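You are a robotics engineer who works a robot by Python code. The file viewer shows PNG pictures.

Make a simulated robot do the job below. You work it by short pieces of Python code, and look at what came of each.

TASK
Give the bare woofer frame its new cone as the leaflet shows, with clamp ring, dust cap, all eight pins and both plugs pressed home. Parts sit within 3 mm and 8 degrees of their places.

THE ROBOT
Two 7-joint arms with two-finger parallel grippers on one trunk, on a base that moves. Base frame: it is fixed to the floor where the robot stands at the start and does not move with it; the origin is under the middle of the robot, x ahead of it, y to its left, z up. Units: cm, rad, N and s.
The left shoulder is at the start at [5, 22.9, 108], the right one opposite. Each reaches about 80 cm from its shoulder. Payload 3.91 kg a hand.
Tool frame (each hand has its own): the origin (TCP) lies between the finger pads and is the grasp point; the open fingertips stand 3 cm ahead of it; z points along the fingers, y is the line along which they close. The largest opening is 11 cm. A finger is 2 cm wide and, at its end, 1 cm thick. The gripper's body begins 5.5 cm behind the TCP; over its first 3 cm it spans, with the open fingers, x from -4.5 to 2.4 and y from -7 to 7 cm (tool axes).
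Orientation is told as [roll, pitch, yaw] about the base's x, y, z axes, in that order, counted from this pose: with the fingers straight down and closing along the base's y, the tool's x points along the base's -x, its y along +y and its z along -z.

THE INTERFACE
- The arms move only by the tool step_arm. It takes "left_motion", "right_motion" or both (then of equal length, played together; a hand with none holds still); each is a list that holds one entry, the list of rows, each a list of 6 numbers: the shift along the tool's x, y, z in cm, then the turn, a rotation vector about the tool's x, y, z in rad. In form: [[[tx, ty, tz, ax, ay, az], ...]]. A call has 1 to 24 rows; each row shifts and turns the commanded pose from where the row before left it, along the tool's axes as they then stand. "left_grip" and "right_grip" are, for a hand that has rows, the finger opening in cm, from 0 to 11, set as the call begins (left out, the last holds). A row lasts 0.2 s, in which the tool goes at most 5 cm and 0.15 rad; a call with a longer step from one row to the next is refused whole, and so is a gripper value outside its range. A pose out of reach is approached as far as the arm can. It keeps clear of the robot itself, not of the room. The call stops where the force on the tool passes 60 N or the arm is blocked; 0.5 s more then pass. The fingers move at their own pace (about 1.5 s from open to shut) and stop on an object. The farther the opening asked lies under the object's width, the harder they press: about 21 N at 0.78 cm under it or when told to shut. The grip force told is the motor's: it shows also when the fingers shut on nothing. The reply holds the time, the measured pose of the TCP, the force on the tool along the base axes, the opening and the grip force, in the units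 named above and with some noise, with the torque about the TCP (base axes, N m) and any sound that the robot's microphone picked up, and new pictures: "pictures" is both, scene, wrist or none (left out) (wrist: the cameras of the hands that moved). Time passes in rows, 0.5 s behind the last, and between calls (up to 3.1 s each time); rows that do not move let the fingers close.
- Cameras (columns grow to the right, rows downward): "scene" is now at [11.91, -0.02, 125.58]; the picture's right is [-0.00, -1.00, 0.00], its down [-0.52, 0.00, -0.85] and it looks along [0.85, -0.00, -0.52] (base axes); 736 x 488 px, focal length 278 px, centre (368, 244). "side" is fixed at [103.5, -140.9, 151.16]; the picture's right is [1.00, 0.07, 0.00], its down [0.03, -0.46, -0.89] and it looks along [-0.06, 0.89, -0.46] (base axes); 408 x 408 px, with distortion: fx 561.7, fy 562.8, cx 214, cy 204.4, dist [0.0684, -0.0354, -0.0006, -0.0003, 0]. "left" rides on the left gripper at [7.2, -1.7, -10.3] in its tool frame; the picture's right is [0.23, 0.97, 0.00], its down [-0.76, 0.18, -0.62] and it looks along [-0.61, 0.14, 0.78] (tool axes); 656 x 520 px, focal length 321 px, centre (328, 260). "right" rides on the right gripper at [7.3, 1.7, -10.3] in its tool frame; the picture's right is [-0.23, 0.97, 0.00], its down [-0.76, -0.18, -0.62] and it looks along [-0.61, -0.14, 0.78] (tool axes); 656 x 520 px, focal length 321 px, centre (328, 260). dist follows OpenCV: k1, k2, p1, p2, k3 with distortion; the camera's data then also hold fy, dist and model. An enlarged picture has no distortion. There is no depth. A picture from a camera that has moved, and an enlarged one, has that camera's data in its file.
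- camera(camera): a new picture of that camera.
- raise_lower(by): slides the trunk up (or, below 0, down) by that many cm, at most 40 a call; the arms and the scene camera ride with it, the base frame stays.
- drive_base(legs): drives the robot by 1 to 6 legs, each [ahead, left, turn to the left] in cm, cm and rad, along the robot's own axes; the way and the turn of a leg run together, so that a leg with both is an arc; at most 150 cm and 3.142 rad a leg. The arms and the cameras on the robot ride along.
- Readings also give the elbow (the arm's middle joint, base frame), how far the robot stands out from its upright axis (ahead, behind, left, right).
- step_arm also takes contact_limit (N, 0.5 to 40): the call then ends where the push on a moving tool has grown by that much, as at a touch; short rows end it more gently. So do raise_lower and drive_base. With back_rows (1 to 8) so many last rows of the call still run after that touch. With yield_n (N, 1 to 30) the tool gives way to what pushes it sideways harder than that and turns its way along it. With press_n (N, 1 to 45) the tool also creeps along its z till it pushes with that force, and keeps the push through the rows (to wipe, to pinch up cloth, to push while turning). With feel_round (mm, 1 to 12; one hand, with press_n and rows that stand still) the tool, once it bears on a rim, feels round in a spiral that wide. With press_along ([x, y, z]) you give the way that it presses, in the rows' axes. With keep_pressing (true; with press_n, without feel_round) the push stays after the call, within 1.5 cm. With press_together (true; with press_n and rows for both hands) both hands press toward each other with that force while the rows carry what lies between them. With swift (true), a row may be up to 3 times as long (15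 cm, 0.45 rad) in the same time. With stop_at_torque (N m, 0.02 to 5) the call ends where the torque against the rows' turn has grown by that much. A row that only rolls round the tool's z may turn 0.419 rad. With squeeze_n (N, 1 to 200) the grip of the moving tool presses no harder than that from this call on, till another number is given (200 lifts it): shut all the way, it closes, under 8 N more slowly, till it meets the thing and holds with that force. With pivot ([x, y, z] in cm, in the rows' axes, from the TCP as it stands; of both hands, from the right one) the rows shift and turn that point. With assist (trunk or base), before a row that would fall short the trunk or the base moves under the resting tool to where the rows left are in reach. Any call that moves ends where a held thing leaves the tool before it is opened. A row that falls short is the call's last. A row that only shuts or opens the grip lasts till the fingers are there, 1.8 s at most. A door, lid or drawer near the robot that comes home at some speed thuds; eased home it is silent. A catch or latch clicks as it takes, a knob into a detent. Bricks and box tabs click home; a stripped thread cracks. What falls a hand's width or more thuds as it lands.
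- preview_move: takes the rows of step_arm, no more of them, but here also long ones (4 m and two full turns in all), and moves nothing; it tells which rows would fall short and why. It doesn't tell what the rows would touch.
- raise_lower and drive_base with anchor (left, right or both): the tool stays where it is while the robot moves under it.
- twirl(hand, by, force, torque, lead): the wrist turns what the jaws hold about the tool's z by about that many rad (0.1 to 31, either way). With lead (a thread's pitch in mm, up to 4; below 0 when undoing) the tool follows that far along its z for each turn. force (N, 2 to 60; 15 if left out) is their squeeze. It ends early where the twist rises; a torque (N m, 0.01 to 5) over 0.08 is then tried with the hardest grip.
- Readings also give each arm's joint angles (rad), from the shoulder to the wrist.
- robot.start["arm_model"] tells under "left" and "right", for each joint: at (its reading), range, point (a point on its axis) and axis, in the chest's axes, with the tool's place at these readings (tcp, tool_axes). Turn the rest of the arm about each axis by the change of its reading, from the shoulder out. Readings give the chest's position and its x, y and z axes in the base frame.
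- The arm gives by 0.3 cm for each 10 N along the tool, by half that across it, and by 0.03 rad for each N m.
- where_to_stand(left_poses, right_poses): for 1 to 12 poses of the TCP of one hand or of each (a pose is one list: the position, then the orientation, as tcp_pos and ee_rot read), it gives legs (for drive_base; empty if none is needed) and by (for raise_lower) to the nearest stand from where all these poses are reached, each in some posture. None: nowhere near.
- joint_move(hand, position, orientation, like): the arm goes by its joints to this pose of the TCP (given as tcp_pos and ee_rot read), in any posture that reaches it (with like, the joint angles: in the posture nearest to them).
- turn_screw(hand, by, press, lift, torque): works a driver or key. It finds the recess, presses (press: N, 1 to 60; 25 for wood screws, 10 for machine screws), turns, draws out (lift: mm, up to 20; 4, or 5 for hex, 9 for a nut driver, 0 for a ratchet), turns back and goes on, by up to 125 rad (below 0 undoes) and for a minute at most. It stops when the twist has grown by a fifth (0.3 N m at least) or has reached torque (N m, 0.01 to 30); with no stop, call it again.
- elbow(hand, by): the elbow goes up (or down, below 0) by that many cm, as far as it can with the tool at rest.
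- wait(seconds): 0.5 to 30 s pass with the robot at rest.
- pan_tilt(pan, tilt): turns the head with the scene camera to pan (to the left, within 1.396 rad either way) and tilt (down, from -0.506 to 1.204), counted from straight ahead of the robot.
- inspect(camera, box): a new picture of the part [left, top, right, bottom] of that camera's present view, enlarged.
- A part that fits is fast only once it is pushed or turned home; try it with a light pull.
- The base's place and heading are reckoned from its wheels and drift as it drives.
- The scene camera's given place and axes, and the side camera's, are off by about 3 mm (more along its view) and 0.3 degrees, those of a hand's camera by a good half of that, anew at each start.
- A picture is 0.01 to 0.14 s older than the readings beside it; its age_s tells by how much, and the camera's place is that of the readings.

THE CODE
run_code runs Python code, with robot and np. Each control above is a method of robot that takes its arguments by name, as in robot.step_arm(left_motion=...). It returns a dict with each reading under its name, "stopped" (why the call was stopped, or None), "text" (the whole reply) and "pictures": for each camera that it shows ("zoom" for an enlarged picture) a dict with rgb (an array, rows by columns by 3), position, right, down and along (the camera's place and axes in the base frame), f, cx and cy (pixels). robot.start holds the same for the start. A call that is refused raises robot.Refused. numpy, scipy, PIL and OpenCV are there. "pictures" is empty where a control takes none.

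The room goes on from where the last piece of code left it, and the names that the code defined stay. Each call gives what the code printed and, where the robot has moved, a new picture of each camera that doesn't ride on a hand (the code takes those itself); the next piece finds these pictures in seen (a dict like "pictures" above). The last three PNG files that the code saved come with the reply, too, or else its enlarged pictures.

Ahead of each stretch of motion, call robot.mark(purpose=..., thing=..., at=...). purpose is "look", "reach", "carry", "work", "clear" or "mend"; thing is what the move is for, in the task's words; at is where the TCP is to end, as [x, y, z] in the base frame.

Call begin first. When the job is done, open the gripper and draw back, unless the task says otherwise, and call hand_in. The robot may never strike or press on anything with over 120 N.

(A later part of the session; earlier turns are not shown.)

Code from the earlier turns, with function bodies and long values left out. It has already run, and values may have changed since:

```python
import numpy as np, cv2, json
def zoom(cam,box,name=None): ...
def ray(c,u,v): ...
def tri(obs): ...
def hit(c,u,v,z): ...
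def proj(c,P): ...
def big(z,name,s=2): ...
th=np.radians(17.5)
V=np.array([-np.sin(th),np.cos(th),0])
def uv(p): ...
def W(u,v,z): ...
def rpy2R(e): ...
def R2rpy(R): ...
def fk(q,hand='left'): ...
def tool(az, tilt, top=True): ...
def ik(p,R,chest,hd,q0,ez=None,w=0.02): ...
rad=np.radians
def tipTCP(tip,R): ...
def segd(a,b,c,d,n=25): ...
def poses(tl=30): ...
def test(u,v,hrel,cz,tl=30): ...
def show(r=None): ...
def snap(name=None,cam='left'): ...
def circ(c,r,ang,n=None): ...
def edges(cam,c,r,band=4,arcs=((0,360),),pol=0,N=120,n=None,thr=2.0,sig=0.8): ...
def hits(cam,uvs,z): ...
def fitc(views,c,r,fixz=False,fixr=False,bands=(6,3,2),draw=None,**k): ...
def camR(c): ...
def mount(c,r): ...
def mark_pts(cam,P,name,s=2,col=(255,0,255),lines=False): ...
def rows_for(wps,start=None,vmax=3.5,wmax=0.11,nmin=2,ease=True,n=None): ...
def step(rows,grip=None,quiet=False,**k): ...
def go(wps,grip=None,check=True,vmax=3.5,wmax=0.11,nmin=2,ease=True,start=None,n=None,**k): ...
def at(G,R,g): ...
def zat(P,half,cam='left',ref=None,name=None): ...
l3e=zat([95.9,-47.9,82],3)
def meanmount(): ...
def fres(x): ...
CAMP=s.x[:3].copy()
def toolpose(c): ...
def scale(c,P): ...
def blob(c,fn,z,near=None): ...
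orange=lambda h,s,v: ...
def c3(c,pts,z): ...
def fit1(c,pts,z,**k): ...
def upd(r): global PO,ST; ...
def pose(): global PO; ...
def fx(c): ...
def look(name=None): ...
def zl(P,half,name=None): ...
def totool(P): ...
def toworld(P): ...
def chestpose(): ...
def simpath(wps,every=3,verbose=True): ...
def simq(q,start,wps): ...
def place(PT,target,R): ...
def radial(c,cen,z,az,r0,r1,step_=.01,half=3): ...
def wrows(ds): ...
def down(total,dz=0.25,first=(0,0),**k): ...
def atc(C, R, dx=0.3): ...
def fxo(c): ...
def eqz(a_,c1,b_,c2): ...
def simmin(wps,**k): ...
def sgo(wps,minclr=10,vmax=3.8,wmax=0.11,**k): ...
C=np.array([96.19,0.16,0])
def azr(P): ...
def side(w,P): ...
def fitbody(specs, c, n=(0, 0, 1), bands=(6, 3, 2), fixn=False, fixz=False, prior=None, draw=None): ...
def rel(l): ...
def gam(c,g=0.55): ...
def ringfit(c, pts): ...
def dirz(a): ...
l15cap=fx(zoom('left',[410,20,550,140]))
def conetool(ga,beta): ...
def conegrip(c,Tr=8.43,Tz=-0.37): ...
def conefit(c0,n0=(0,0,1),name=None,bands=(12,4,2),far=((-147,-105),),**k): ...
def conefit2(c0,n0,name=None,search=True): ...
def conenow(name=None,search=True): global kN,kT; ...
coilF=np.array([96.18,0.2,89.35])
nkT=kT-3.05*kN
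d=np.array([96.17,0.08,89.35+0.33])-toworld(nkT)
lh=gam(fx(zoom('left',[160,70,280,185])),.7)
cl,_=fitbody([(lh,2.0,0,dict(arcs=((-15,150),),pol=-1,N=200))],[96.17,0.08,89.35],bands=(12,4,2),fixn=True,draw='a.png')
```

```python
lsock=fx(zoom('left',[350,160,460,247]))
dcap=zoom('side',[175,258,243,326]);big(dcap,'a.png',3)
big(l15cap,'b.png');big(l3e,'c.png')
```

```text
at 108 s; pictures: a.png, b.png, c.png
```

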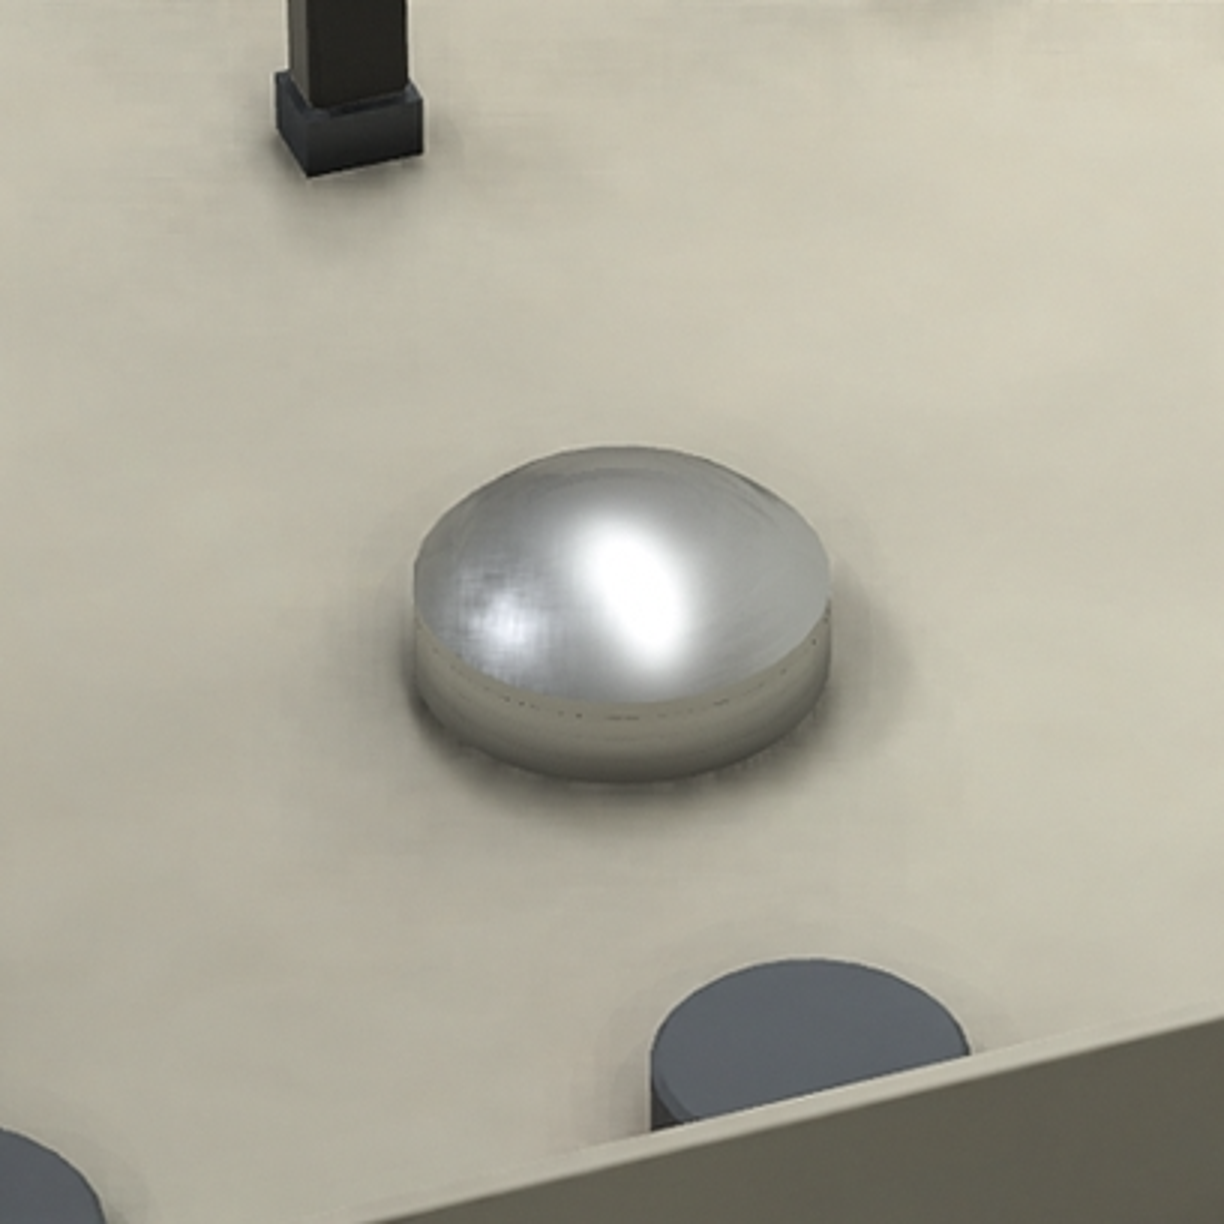

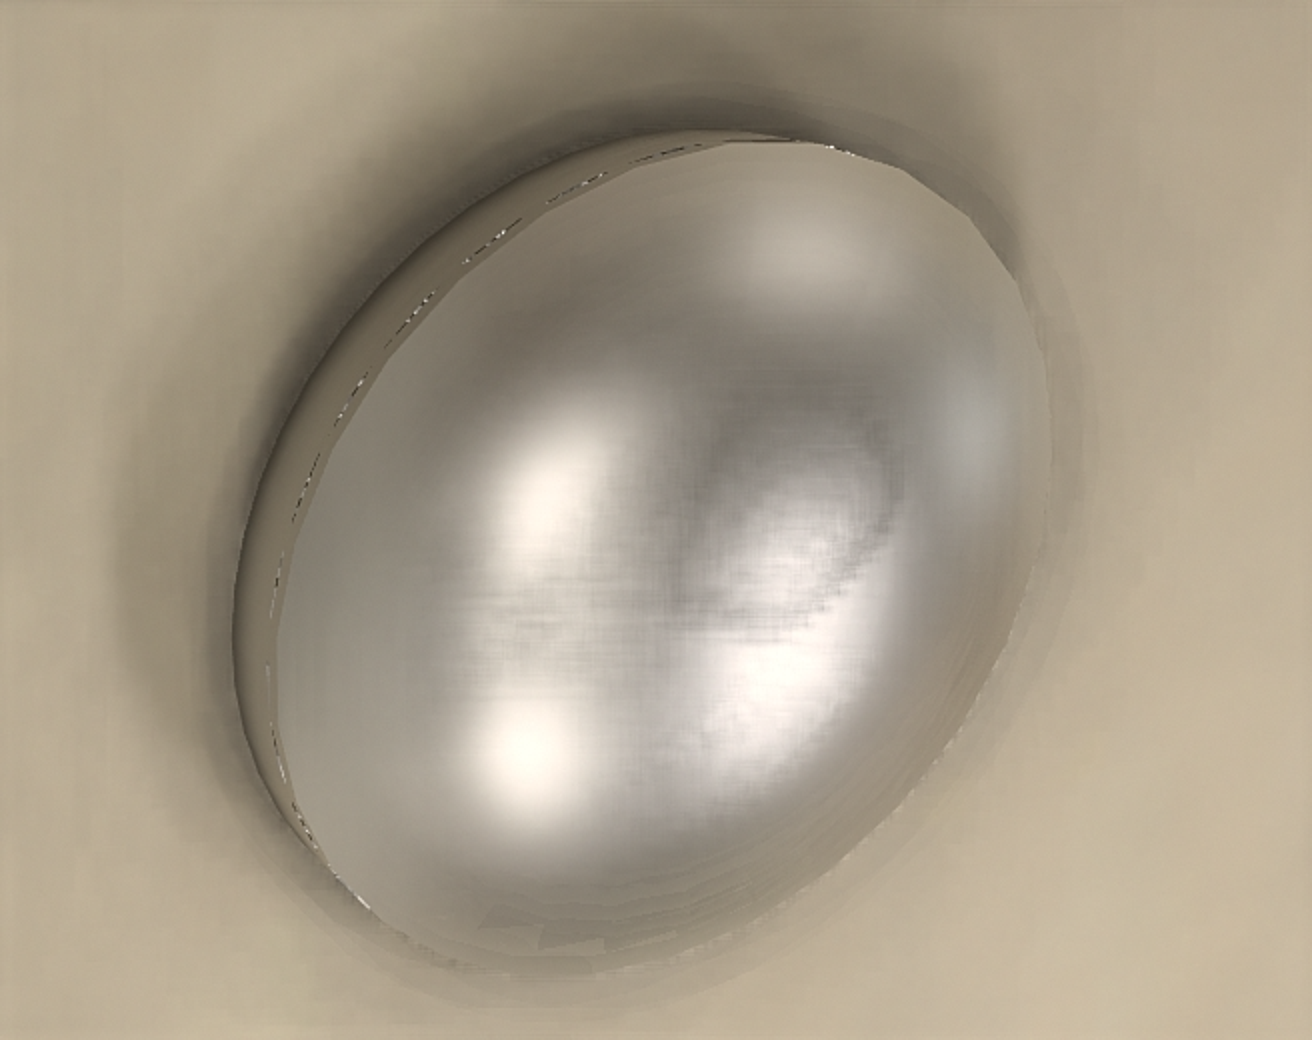

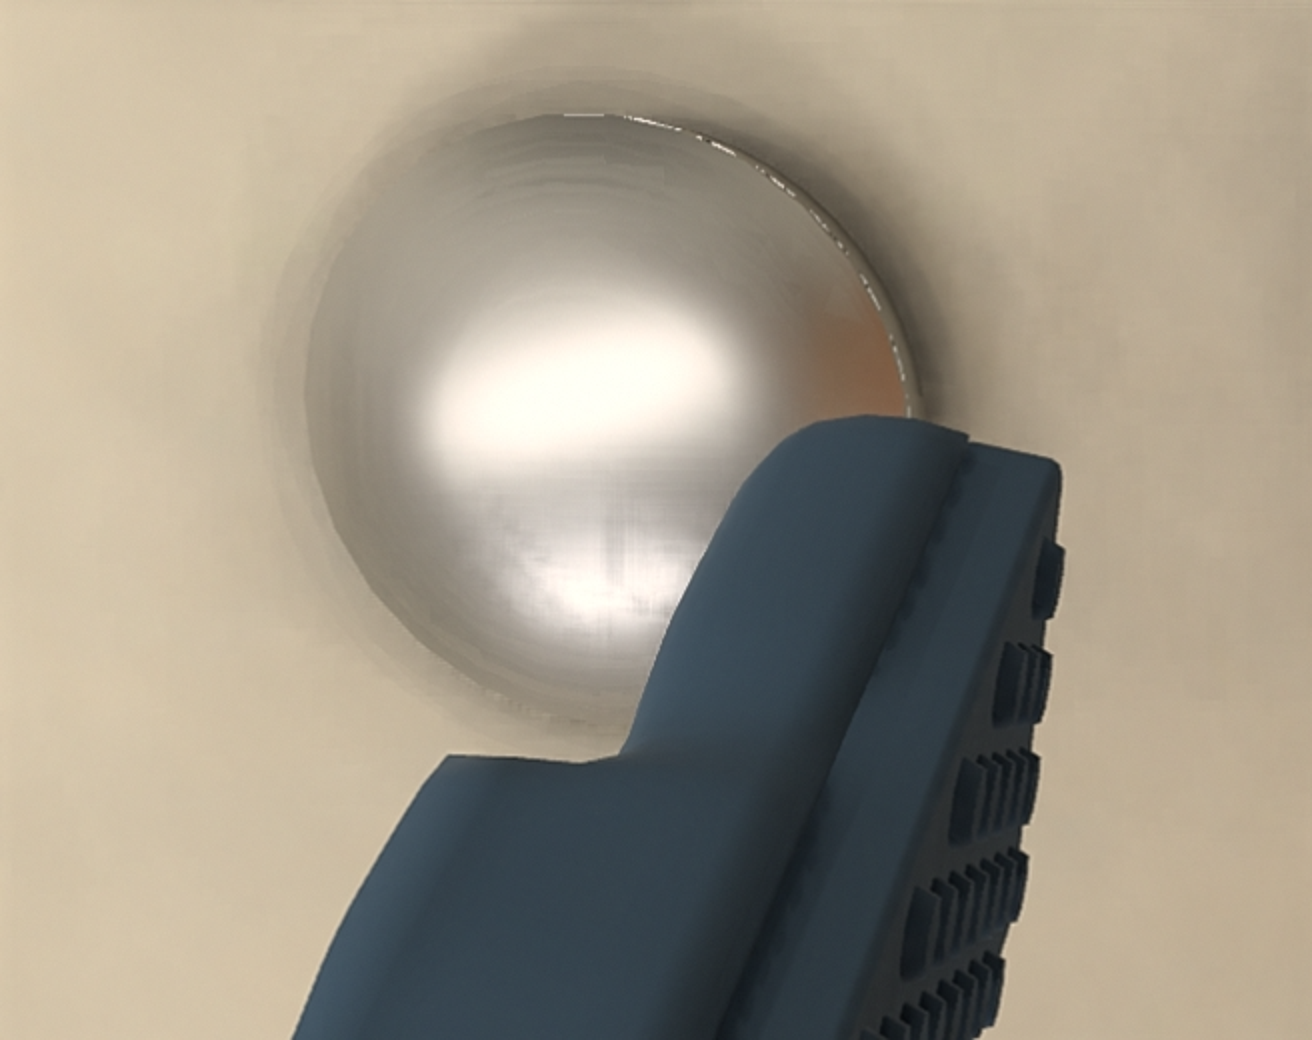

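```python
oe=fxo(l3e)
pa=np.array([(277,690),(390,350),(640,165),(900,168),(1020,285),(370,908)])/2;pb=np.array([(305,390),(365,580),(590,115),(790,190),(905,400)])/2
for zz in (83.2,83.5,83.8): print(c3(l15cap,pa,zz),c3(oe,pb,zz))
pbot=np.array([(233,630),(300,395),(450,220),(690,129),(250,770)])/2
for zz in (82.2,82.4,82.6): print(c3(l15cap,pbot,zz))
cap=np.array([96.2,-47.75,83.5]);Rp=tool(th+rad(-22),rad(20));tc=atc(cap+[0,0,-0.7],Rp,dx=0.35)
robot.mark(purpose='reach',thing='dust cap',at=list(tc))
wps=[(W(82,-42,100),tool(rad(-32),rad(12))),(W(78,-62,97),tool(rad(-12),rad(18))),(tc+[0,0,4.5],Rp)]
sgo(wps,grip=6.2)
lc=zl(cap,3,'a.png');big(lc,'a.png')
```

```text
(array([ 96.37748358, -47.81685067,  83.2       ]), np.float64(2.399461247166099)) (array([ 96.59646168, -47.66291138,  83.2       ]), np.float64(2.391580269051572))
(array([ 96.51018984, -47.85923481,  83.5       ]), np.float64(2.3635288926809936)) (array([ 96.61206936, -47.72543695,  83.5       ]), np.float64(2.3700662366718097))
(array([ 96.6428961 , -47.90161895,  83.8       ]), np.float64(2.3275965382057993)) (array([ 96.62767704, -47.78796252,  83.8       ]), np.float64(2.348552204290899))
(array([ 96.38254196, -47.78419551,  82.2       ]), np.float64(2.426629767123031))
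(array([ 96.46675844, -47.81141871,  82.4       ]), np.float64(2.4035554358356523))
(array([ 96.55097493, -47.83864191,  82.6       ]), np.float64(2.3804811045234553))
  sim err 0.00 clr 13.3 dmax 45.4 rows 17 q [ 1.24  1.08 -1.76  1.6  -2.14  0.97  1.31]
t 112.2 stop None tcp [95.7, -47.66, 90.39] [-0.002, 0.348, 3.063] F [-1.0, -0.2, 0.0] gap 6.24 0.0 
   q [1.239, 1.08, -1.765, 1.599, -2.142, 0.972, 1.314] elb [ 67.09 -45.61 122.08] chest [32.63, -51.96, 127.99]
   >> ["left joints allow a turn about the tool's z of: [4.538, -1.745]"]
at 112 s; pictures: scene, side, a.png
```

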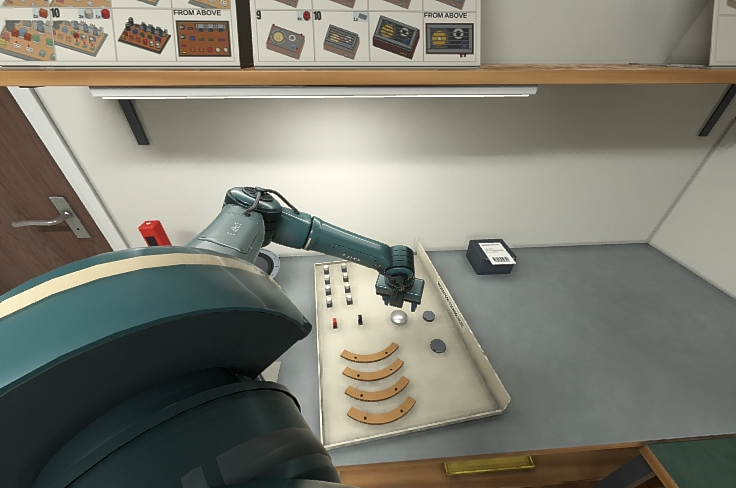

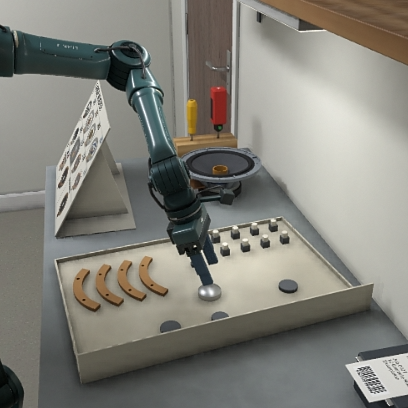

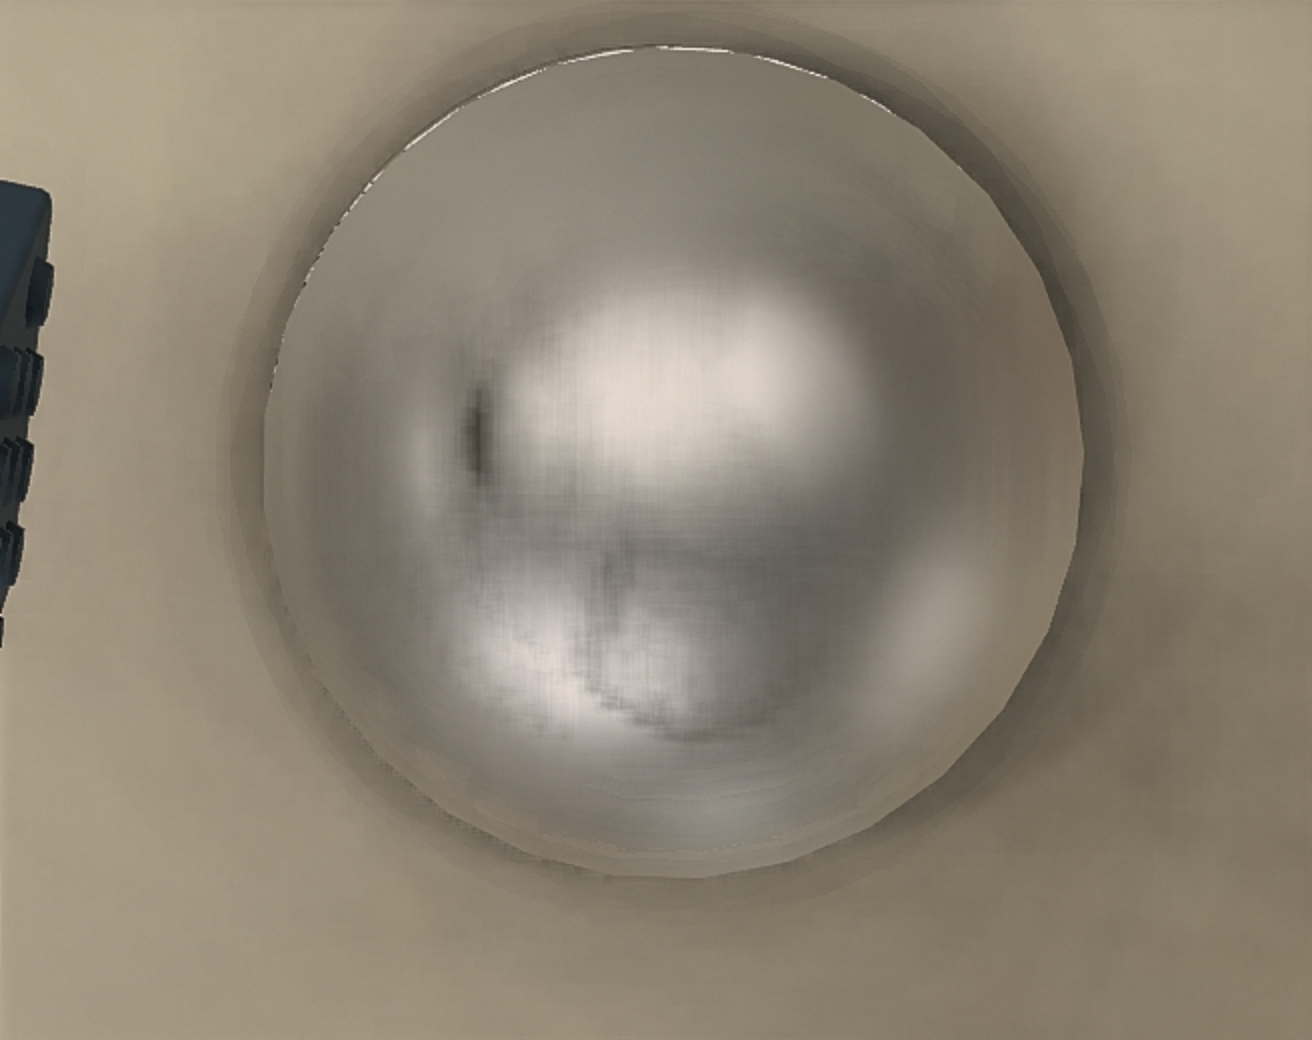

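```python
pc=np.array([(264,450),(1084,455),(690,48),(660,878),(940,778),(990,195)])/2
a_=fit1(lc,pc,83.55,thr=1.0,bands=(3,2));b_=fit1(oe,pb,83.55,thr=1.0,bands=(3,2));c_=fit1(l15cap,pa,83.55,thr=1.0,bands=(3,2));print(eqz(a_,lc,b_,oe))
cap=a_[0].copy();rcap=a_[1]
tc=atc(cap+[0,0,-0.73],Rp,dx=0.35)
go([(tc,Rp)],vmax=1.4)
step([[0]*6],grip=0,squeeze_n=200)
lc2=zl(cap,3);big(lc2,'a.png')
c1,_=fitbody([(lc2,rcap,0,dict(arcs=((-65,55),(115,225)),thr=1.0))],cap,bands=(14,5,2),fixn=True);cpT=totool(c1);print(cpT)
big(zoom('side',[175,258,243,326]),'b.png')
```

```text
circle [ 96.491 -47.776  83.55 ] r 2.363 n [118] med res 0.005
  circle [ 96.622 -47.732  83.55 ] r 2.365 n [96] med res 0.008
  circle [ 96.525 -47.851  83.55 ] r 2.353 n [113] med res 0.005
(np.float64(83.52), np.float64(2.367))
t 113.5 stop None tcp [96.08, -47.49, 85.95] [0.0, 0.348, 3.063] F [-0.2, 0.5, -0.3] gap 6.24 0.0 
   q [1.15, 1.012, -1.772, 1.482, -2.178, 0.878, 1.332] elb [ 66.72 -47.28 120.15] chest [32.62, -51.95, 127.99]
   >> ["left joints allow a turn about the tool's z of: [4.538, -1.745]"]
t 114.5 stop None tcp [96.11, -47.54, 85.94] [0.0, 0.348, 3.063] F [-0.3, 0.1, 0.3] gap 4.6 20.4 
   q [1.15, 1.012, -1.772, 1.48, -2.178, 0.878, 1.332] elb [ 66.72 -47.28 120.15] chest [32.62, -51.96, 127.99]
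   >> ["left joints allow a turn about the tool's z of: [4.538, -1.745]"]
  body [ 96.565 -47.552  83.564] normal [0. 0. 1.] n [76] med 0.0052
[-0.39435619 -0.02331279  2.39981425]
at 115 s; pictures: scene, side, a.png, b.png
```

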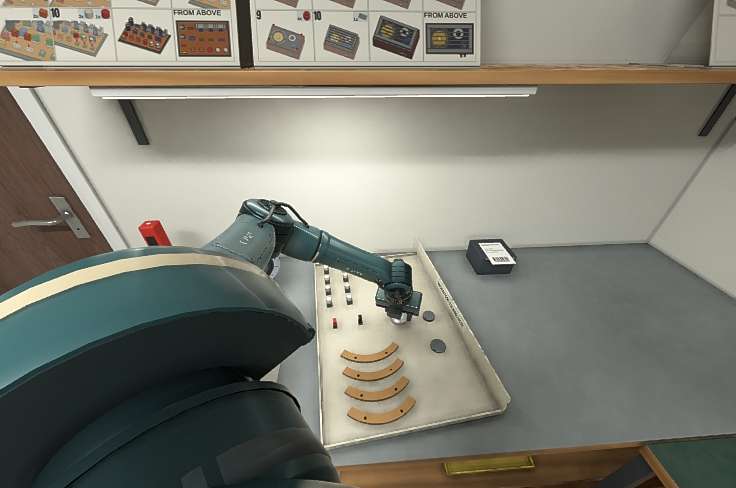

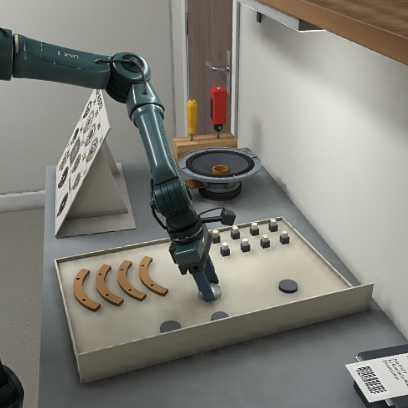

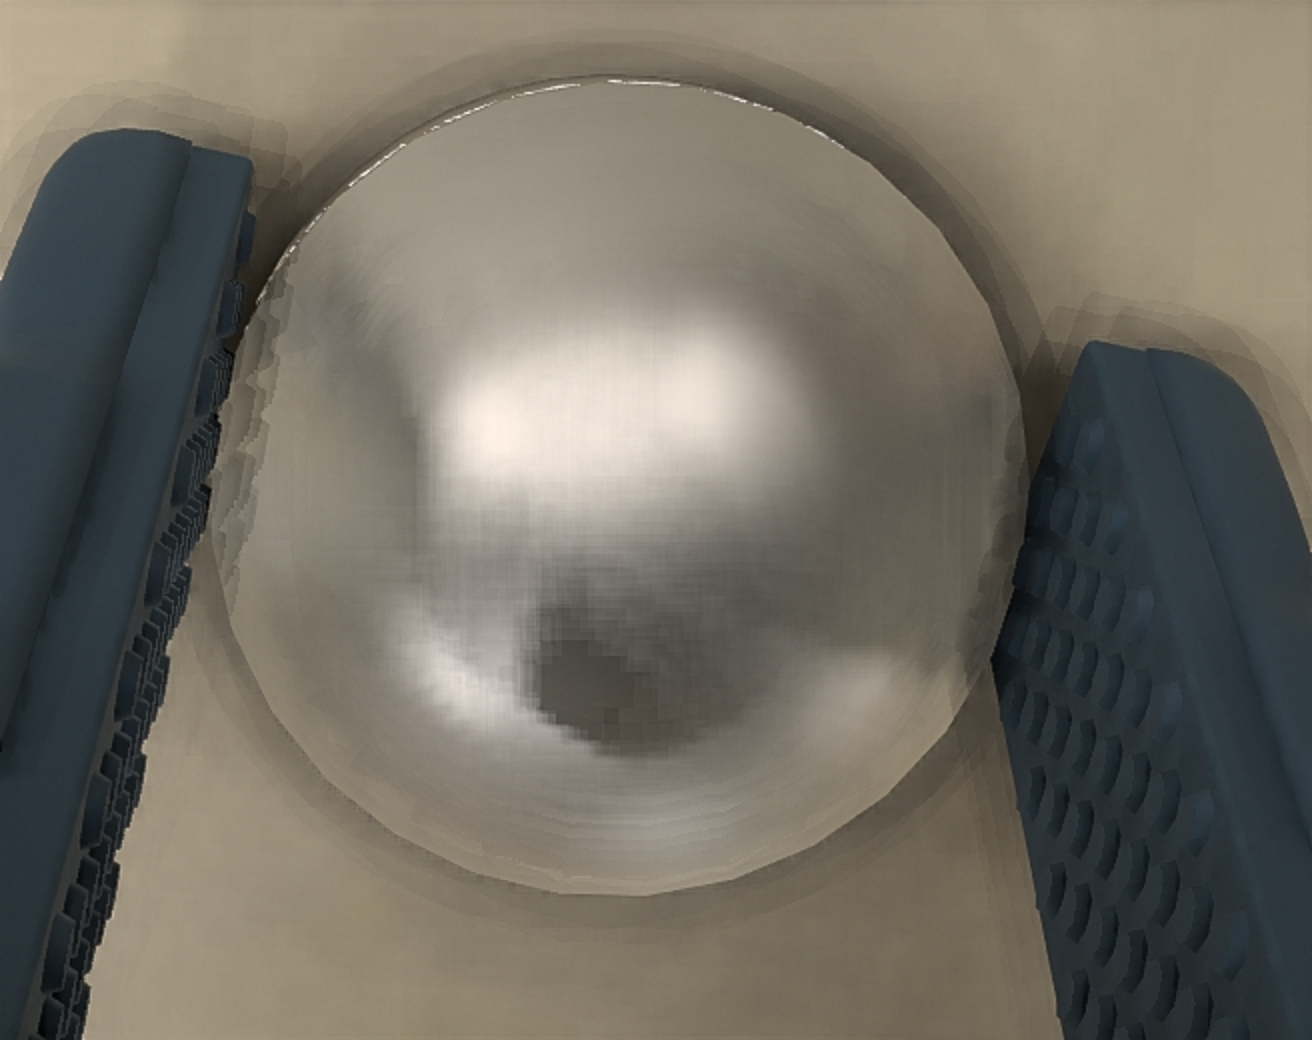

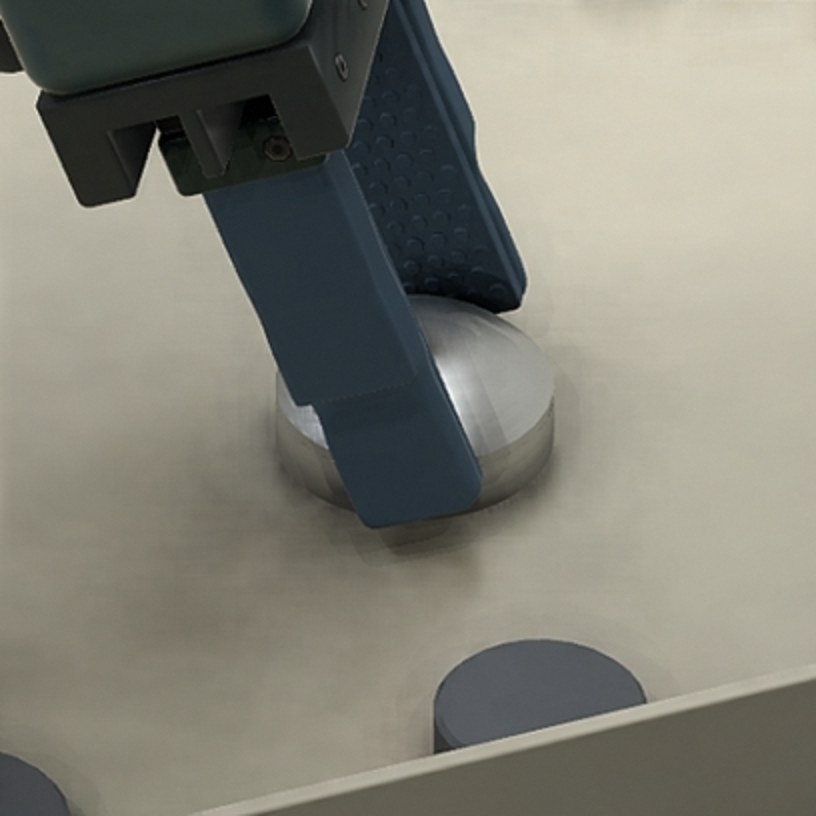

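```python
cpN=pose()[1].T@np.array([0,0,1.]);cbT=cpT-1.12*cpN
p,R=pose();Rq=tool(th+rad(18),rad(20));hq=dirz(th+rad(18))
t1=place(cbT,coilF-3.4*hq+[0,0,2.4],Rq)
robot.mark(purpose='carry',thing='dust cap',at=list(place(cbT,coilF-[0,0,.9],Rq)))
wps=[(p+[0,0,3],Rp),(p+[0,4,9],Rp),(W(81,-52,99.5),tool(th+rad(-2),rad(20))),(t1+[0,0,4]-V*3.5,Rq),(t1,Rq)]
sgo(wps)
L18=look('a.png');l18=zl(coilF-1.2*hq,3.8);big(l18,'b.png')
```

```text
sim err 0.00 clr 12.2 dmax 50.7 rows 18 q [ 1.33  1.83 -1.94  1.31 -1.63  0.74  0.82]
t 118.6 stop None tcp [93.09, -1.97, 95.31] [-0.002, 0.354, -2.524] F [-0.5, 0.4, 0.6] gap 4.6 21.1 
   q [1.326, 1.843, -1.944, 1.325, -1.639, 0.738, 0.834] elb [ 56.84 -25.96 128.51] chest [32.7, -51.92, 127.91]
   >> ["left joints allow a turn about the tool's z of: [3.84, -2.094]"]
at 119 s; pictures: scene, side, a.png, b.png
```

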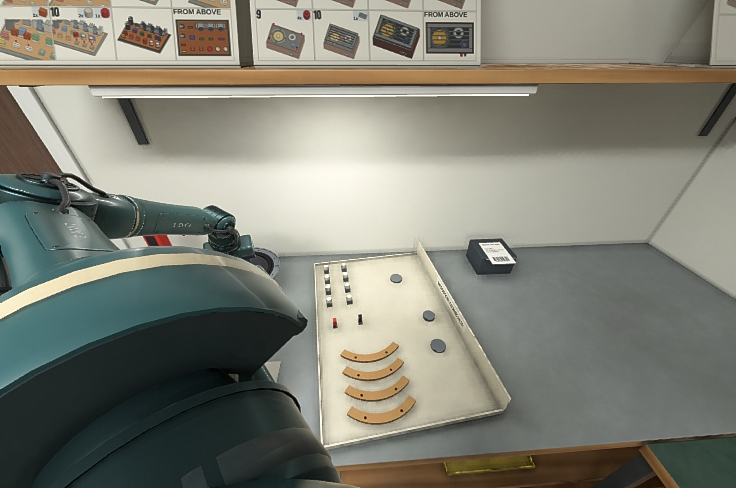

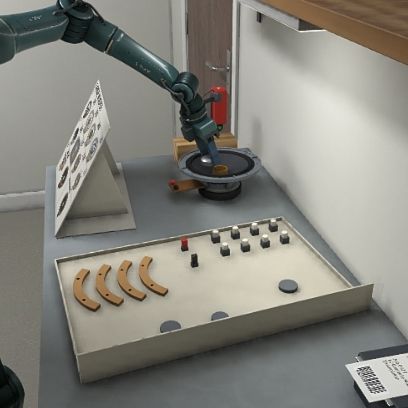

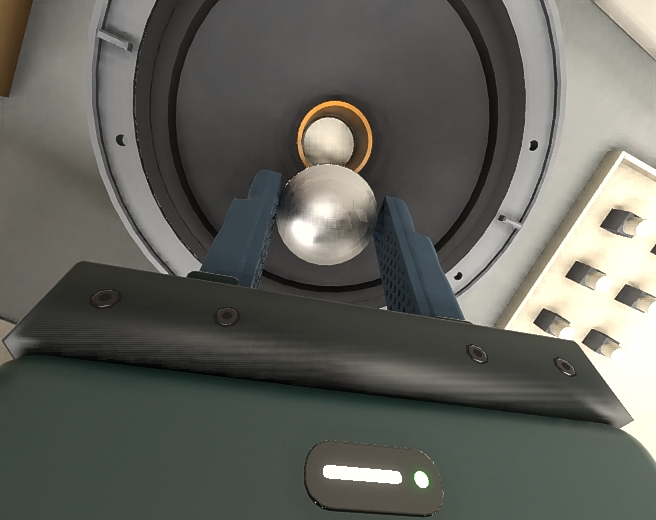

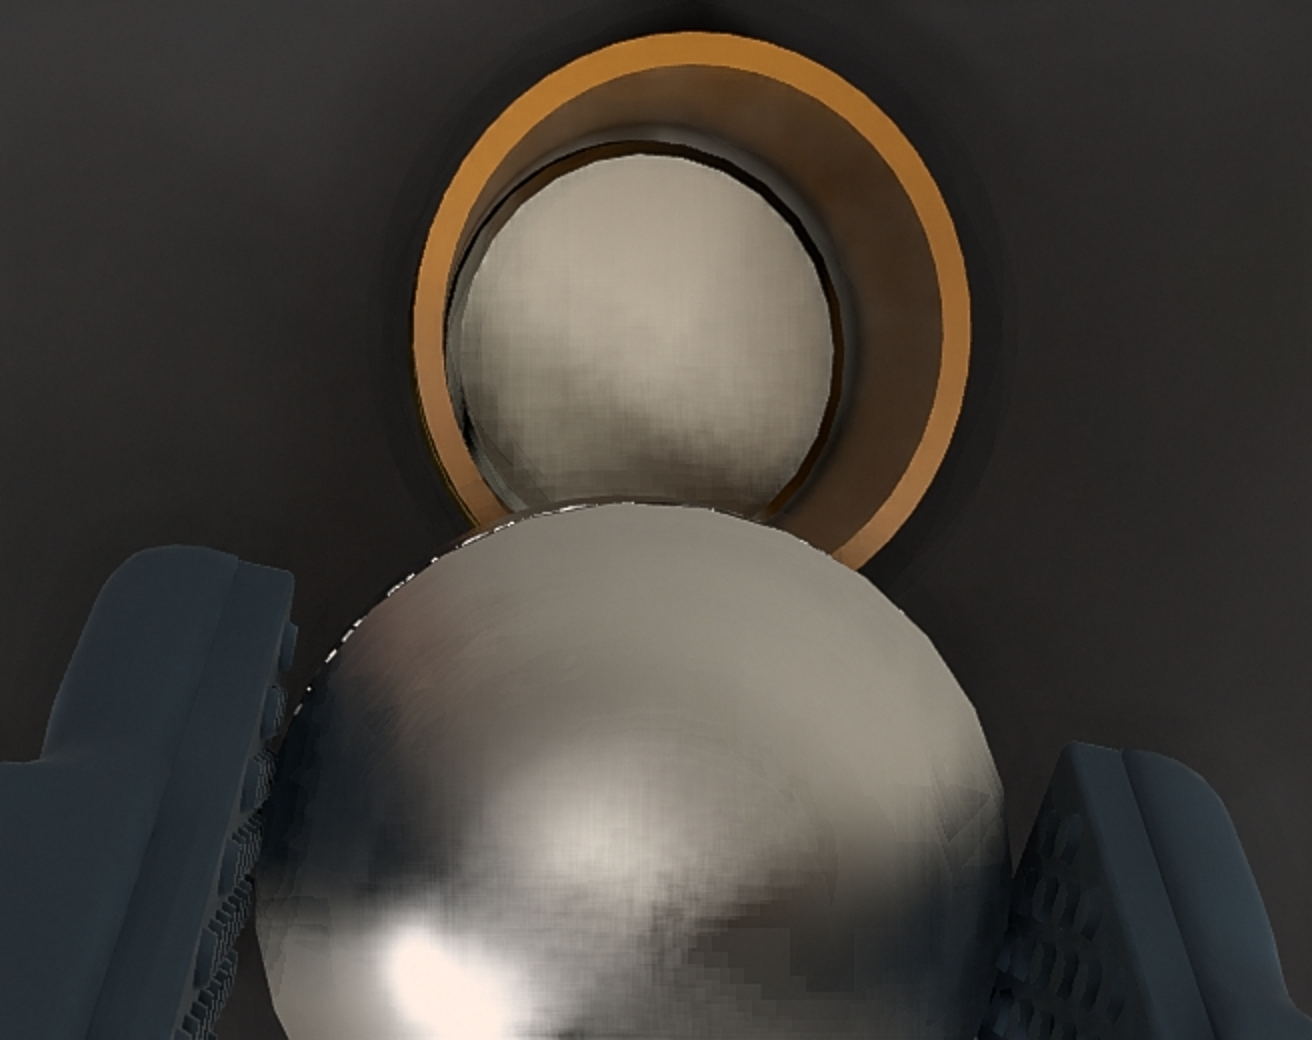

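```python
import io,contextlib
def quiet(f,*a,**k):
    with contextlib.redirect_stdout(io.StringIO()): return f(*a,**k)
def holefit(h0,r=0.265,name=None):
    v=zl(h0,1.5)
    c,rr=quiet(fitc,[v],h0,r,fixz=True,fixr=True,bands=(14,7,3,2),N=48,pol=1,draw=name)
    c,rr=quiet(fitc,[v],c,r,fixz=True,bands=(2,),N=48,pol=1)
    return c,rr
ZR=90.87;HA=2.2
def hole(k,z=ZR): return C+10.12*dirz(rad(HA+45*k))+[0,0,z]
cl,_=fitbody([(l18,2.0,0,dict(arcs=((-90,160),),pol=-1))],coilF,bands=(14,5,2),fixn=True)
h1,r1=holefit(hole(3),name='a.png');h2,r2=holefit(hole(7),name='b.png');print(h1,r1,h2,r2,np.linalg.norm(h1-h2),(h1+h2)/2)
off=cl-(h1+h2)/2
v=zl(toworld(cpT),3);c1,_=fitbody([(v,rcap,0,dict(arcs=((-30,95),(160,265)),thr=1.0))],toworld(cpT),bands=(10,5,2),fixn=True);print(totool(c1),cpT);cpT=totool(c1);cbT=cpT-1.12*cpN
p,R=pose();t2=place(cbT,cl+[0,0,0.45],Rq)
go([((p+t2)/2+[0,0,.45],Rq),(t2,Rq)],vmax=1.2)
h1,r1=holefit(hole(3));h2,r2=holefit(hole(7));print(h1,r1,h2,r2,np.linalg.norm(h1-h2));cl=(h1+h2)/2+off;print('cap-coil',toworld(cbT)-cl)
big(zoom('side',[185,135,253,203]),'c.png')
```

```text
body [96.235  0.265 89.384] normal [0. 0. 1.] n [83] med 0.0014
[88.75215315  7.11070136 90.87      ] 0.2665268424992433 [103.59839377  -6.63574249  90.87      ] 0.2645468051072441 20.23303187914706 [96.17527346  0.23747944 90.87      ]
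  body [93.492 -1.753 92.819] normal [0. 0. 1.] n [75] med 0.0053
[-0.41487677 -0.01542475  2.42396895] [-0.39435619 -0.02331279  2.39981425]
t 119.8 stop None tcp [95.77, -0.04, 93.35] [-0.005, 0.344, -2.524] F [0.1, 0.0, 0.0] gap 4.6 21.1 
   q [1.333, 1.695, -2.056, 1.073, -1.396, 0.677, 0.644] elb [ 59.94 -29.01 127.4 ] chest [32.72, -51.92, 127.91]
   >> ["left joints allow a turn about the tool's z of: [3.665, -2.269]"]
[88.70322626  7.14826428 90.87      ] 0.2661722774808827 [103.56367446  -6.60758322  90.87      ] 0.2647995076303742 20.249845954856205
cap-coil [-0.03002138 -0.08228392  0.40243989]
at 120 s; pictures: scene, side, a.png, b.png, c.png
```

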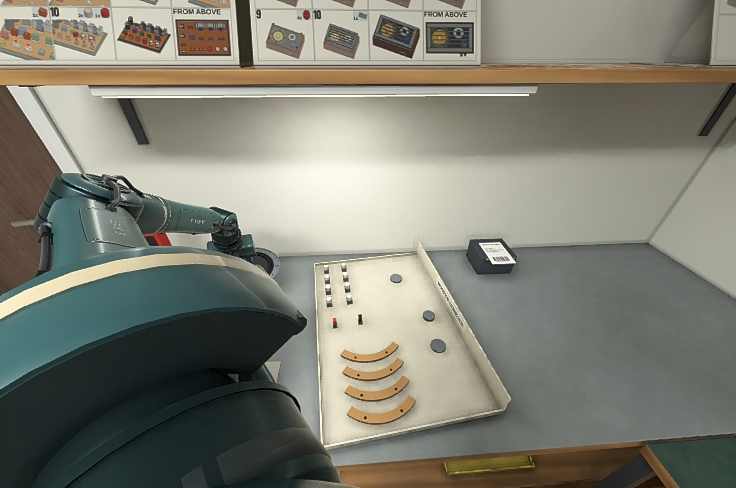

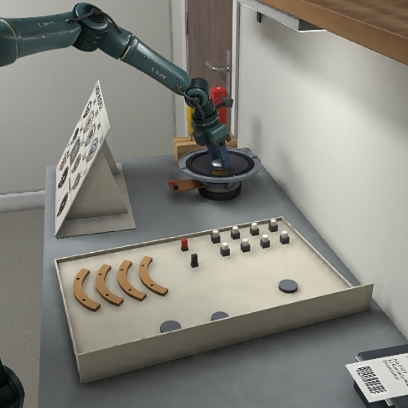

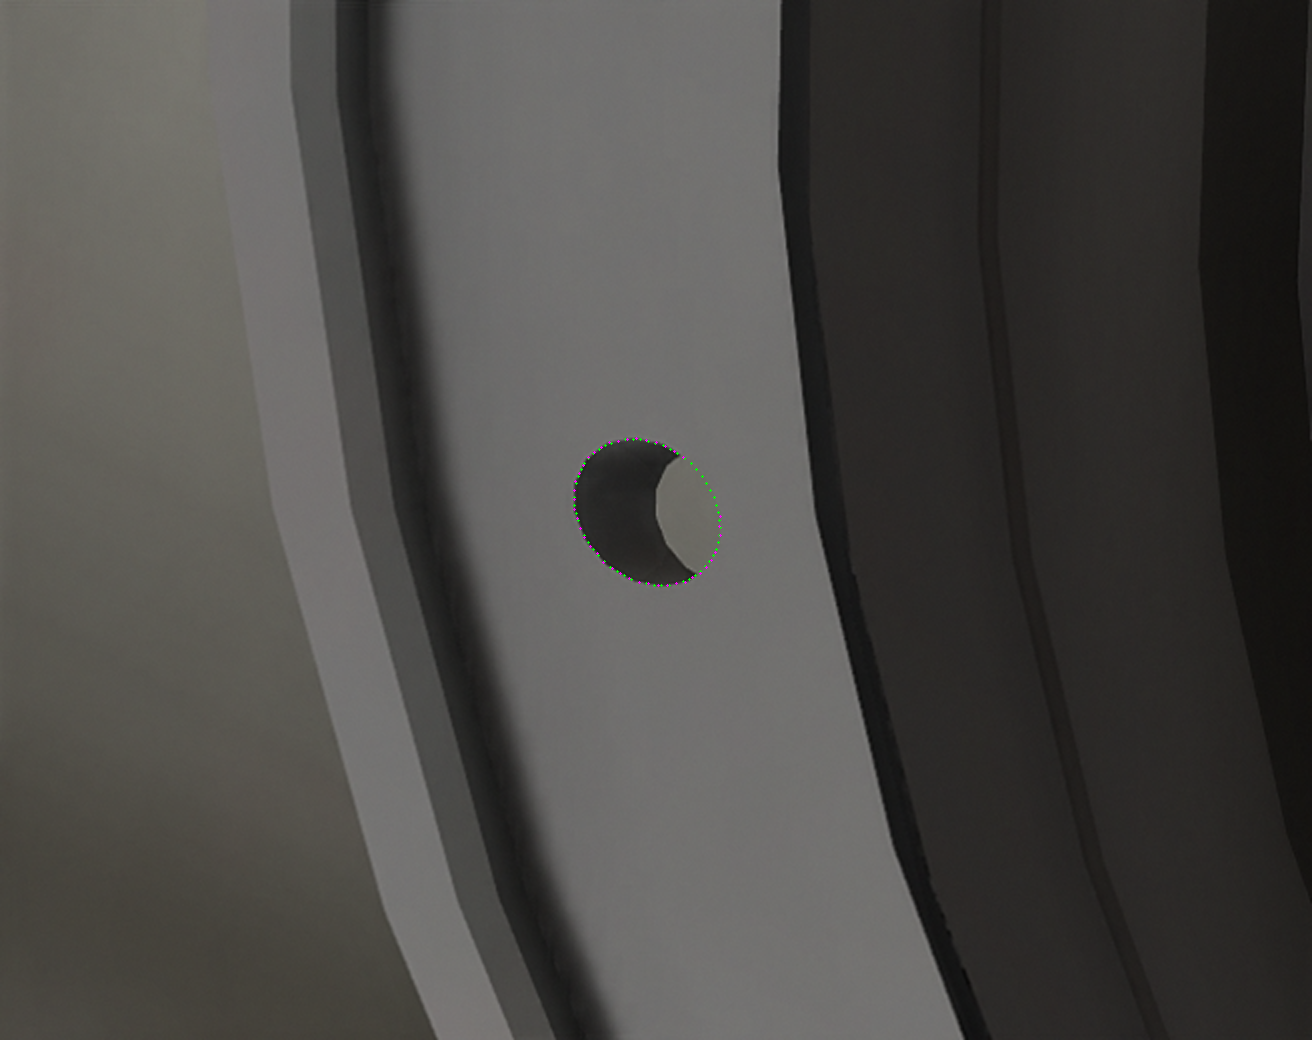

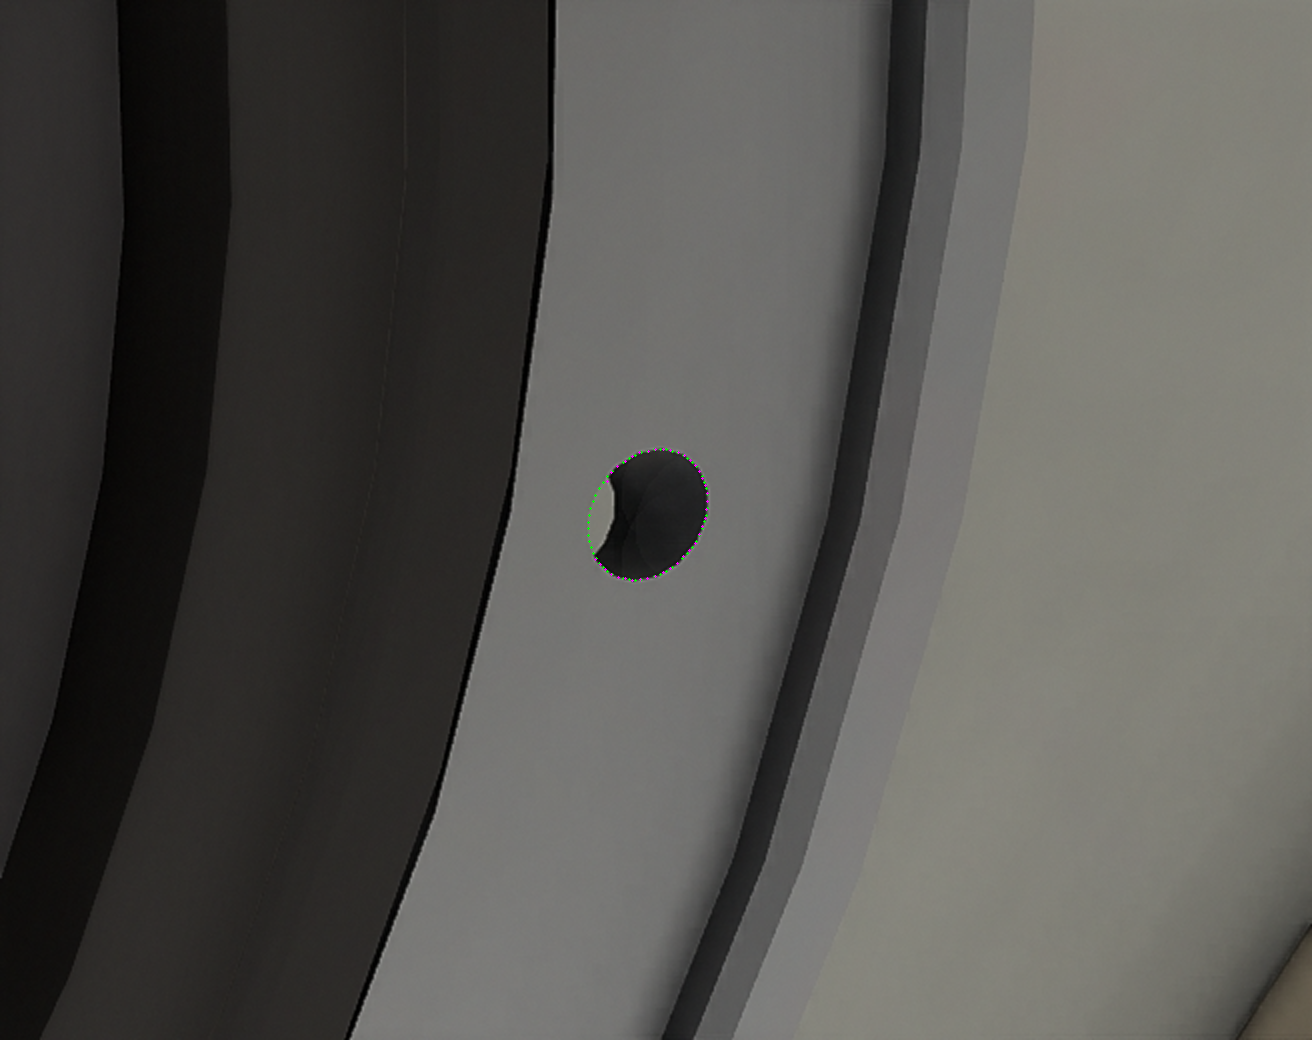

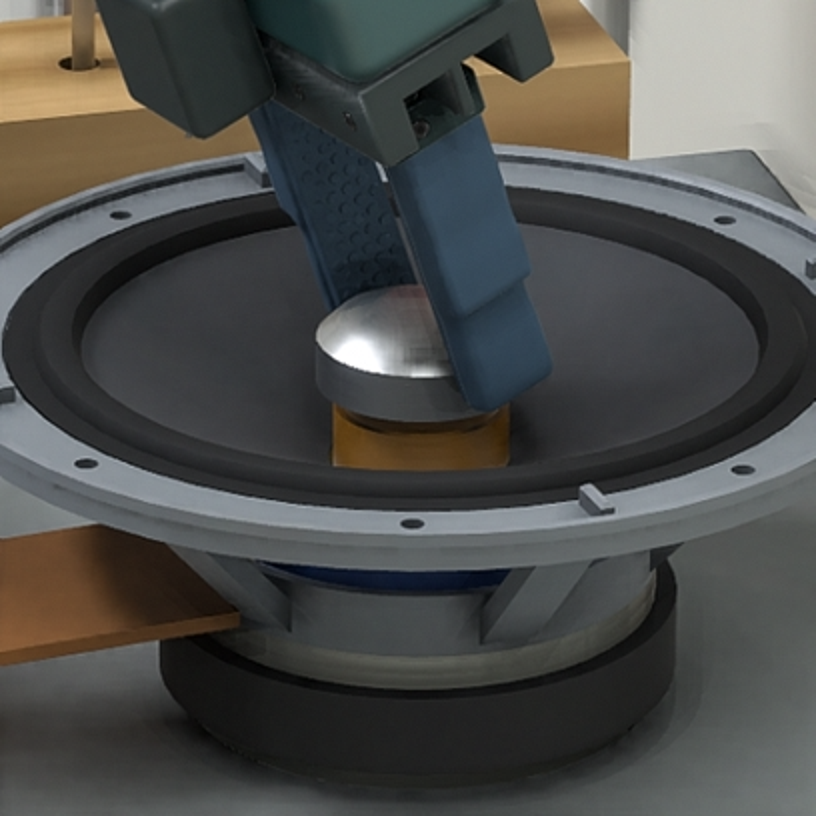

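```python
robot.mark(purpose='work',thing='dust cap',at=list(pose()[0]-[0,0,1.3]))
step(wrows([[0.03,0.08,-0.1]]+[[0,0,-0.15]]*11),contact_limit=6)
def capstate():
    h1,r1=holefit(hole(3));h2,r2=holefit(hole(7));p,R=pose()
    k=20.24/np.linalg.norm(h1-h2);cam=p+R@CAMP;mid=cam+((h1+h2)/2-cam)*k
    v=zl(toworld(cpT),3);c1,n1=fitbody([(v,rcap,0,dict(arcs=((-30,95),(160,265)),thr=1.0))],toworld(cpT),bands=(10,5,2),fixn=True)
    print('cap bottom - coil top',(c1-[0,0,1.12]-(mid+off)).round(3),'in tool',totool(c1).round(3))
capstate();big(zoom('side',[185,135,253,203]),'c.png')
```

```text
t 122.9 stop stopped in row 12 (left hand): the force on the tool changed by as much as was asked; the commanded pose now lies on the row's line, as far along as the tool got tcp [95.85, -0.08, 91.86] [-0.004, 0.348, -2.523] F [-0.6, 0.7, 3.5] gap 4.6 20.9 
   q [1.307, 1.656, -2.105, 1.037, -1.323, 0.621, 0.621] elb [ 60.76 -29.75 127.11] chest [32.68, -51.95, 127.91]
   >> ["left joints allow a turn about the tool's z of: [3.491, -2.269]", "stopped in row 12 (left hand): the force on the tool changed by as much as was asked; the commanded pose now lies on the row's line, as far along as the tool got"]
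  body [96.271  0.212 89.475] normal [0. 0. 1.] n [75] med 0.0041
cap bottom - coil top [ 0.026 -0.044 -0.962] in tool [-0.416 -0.014  2.422]
at 123 s; pictures: scene, side, c.png
```

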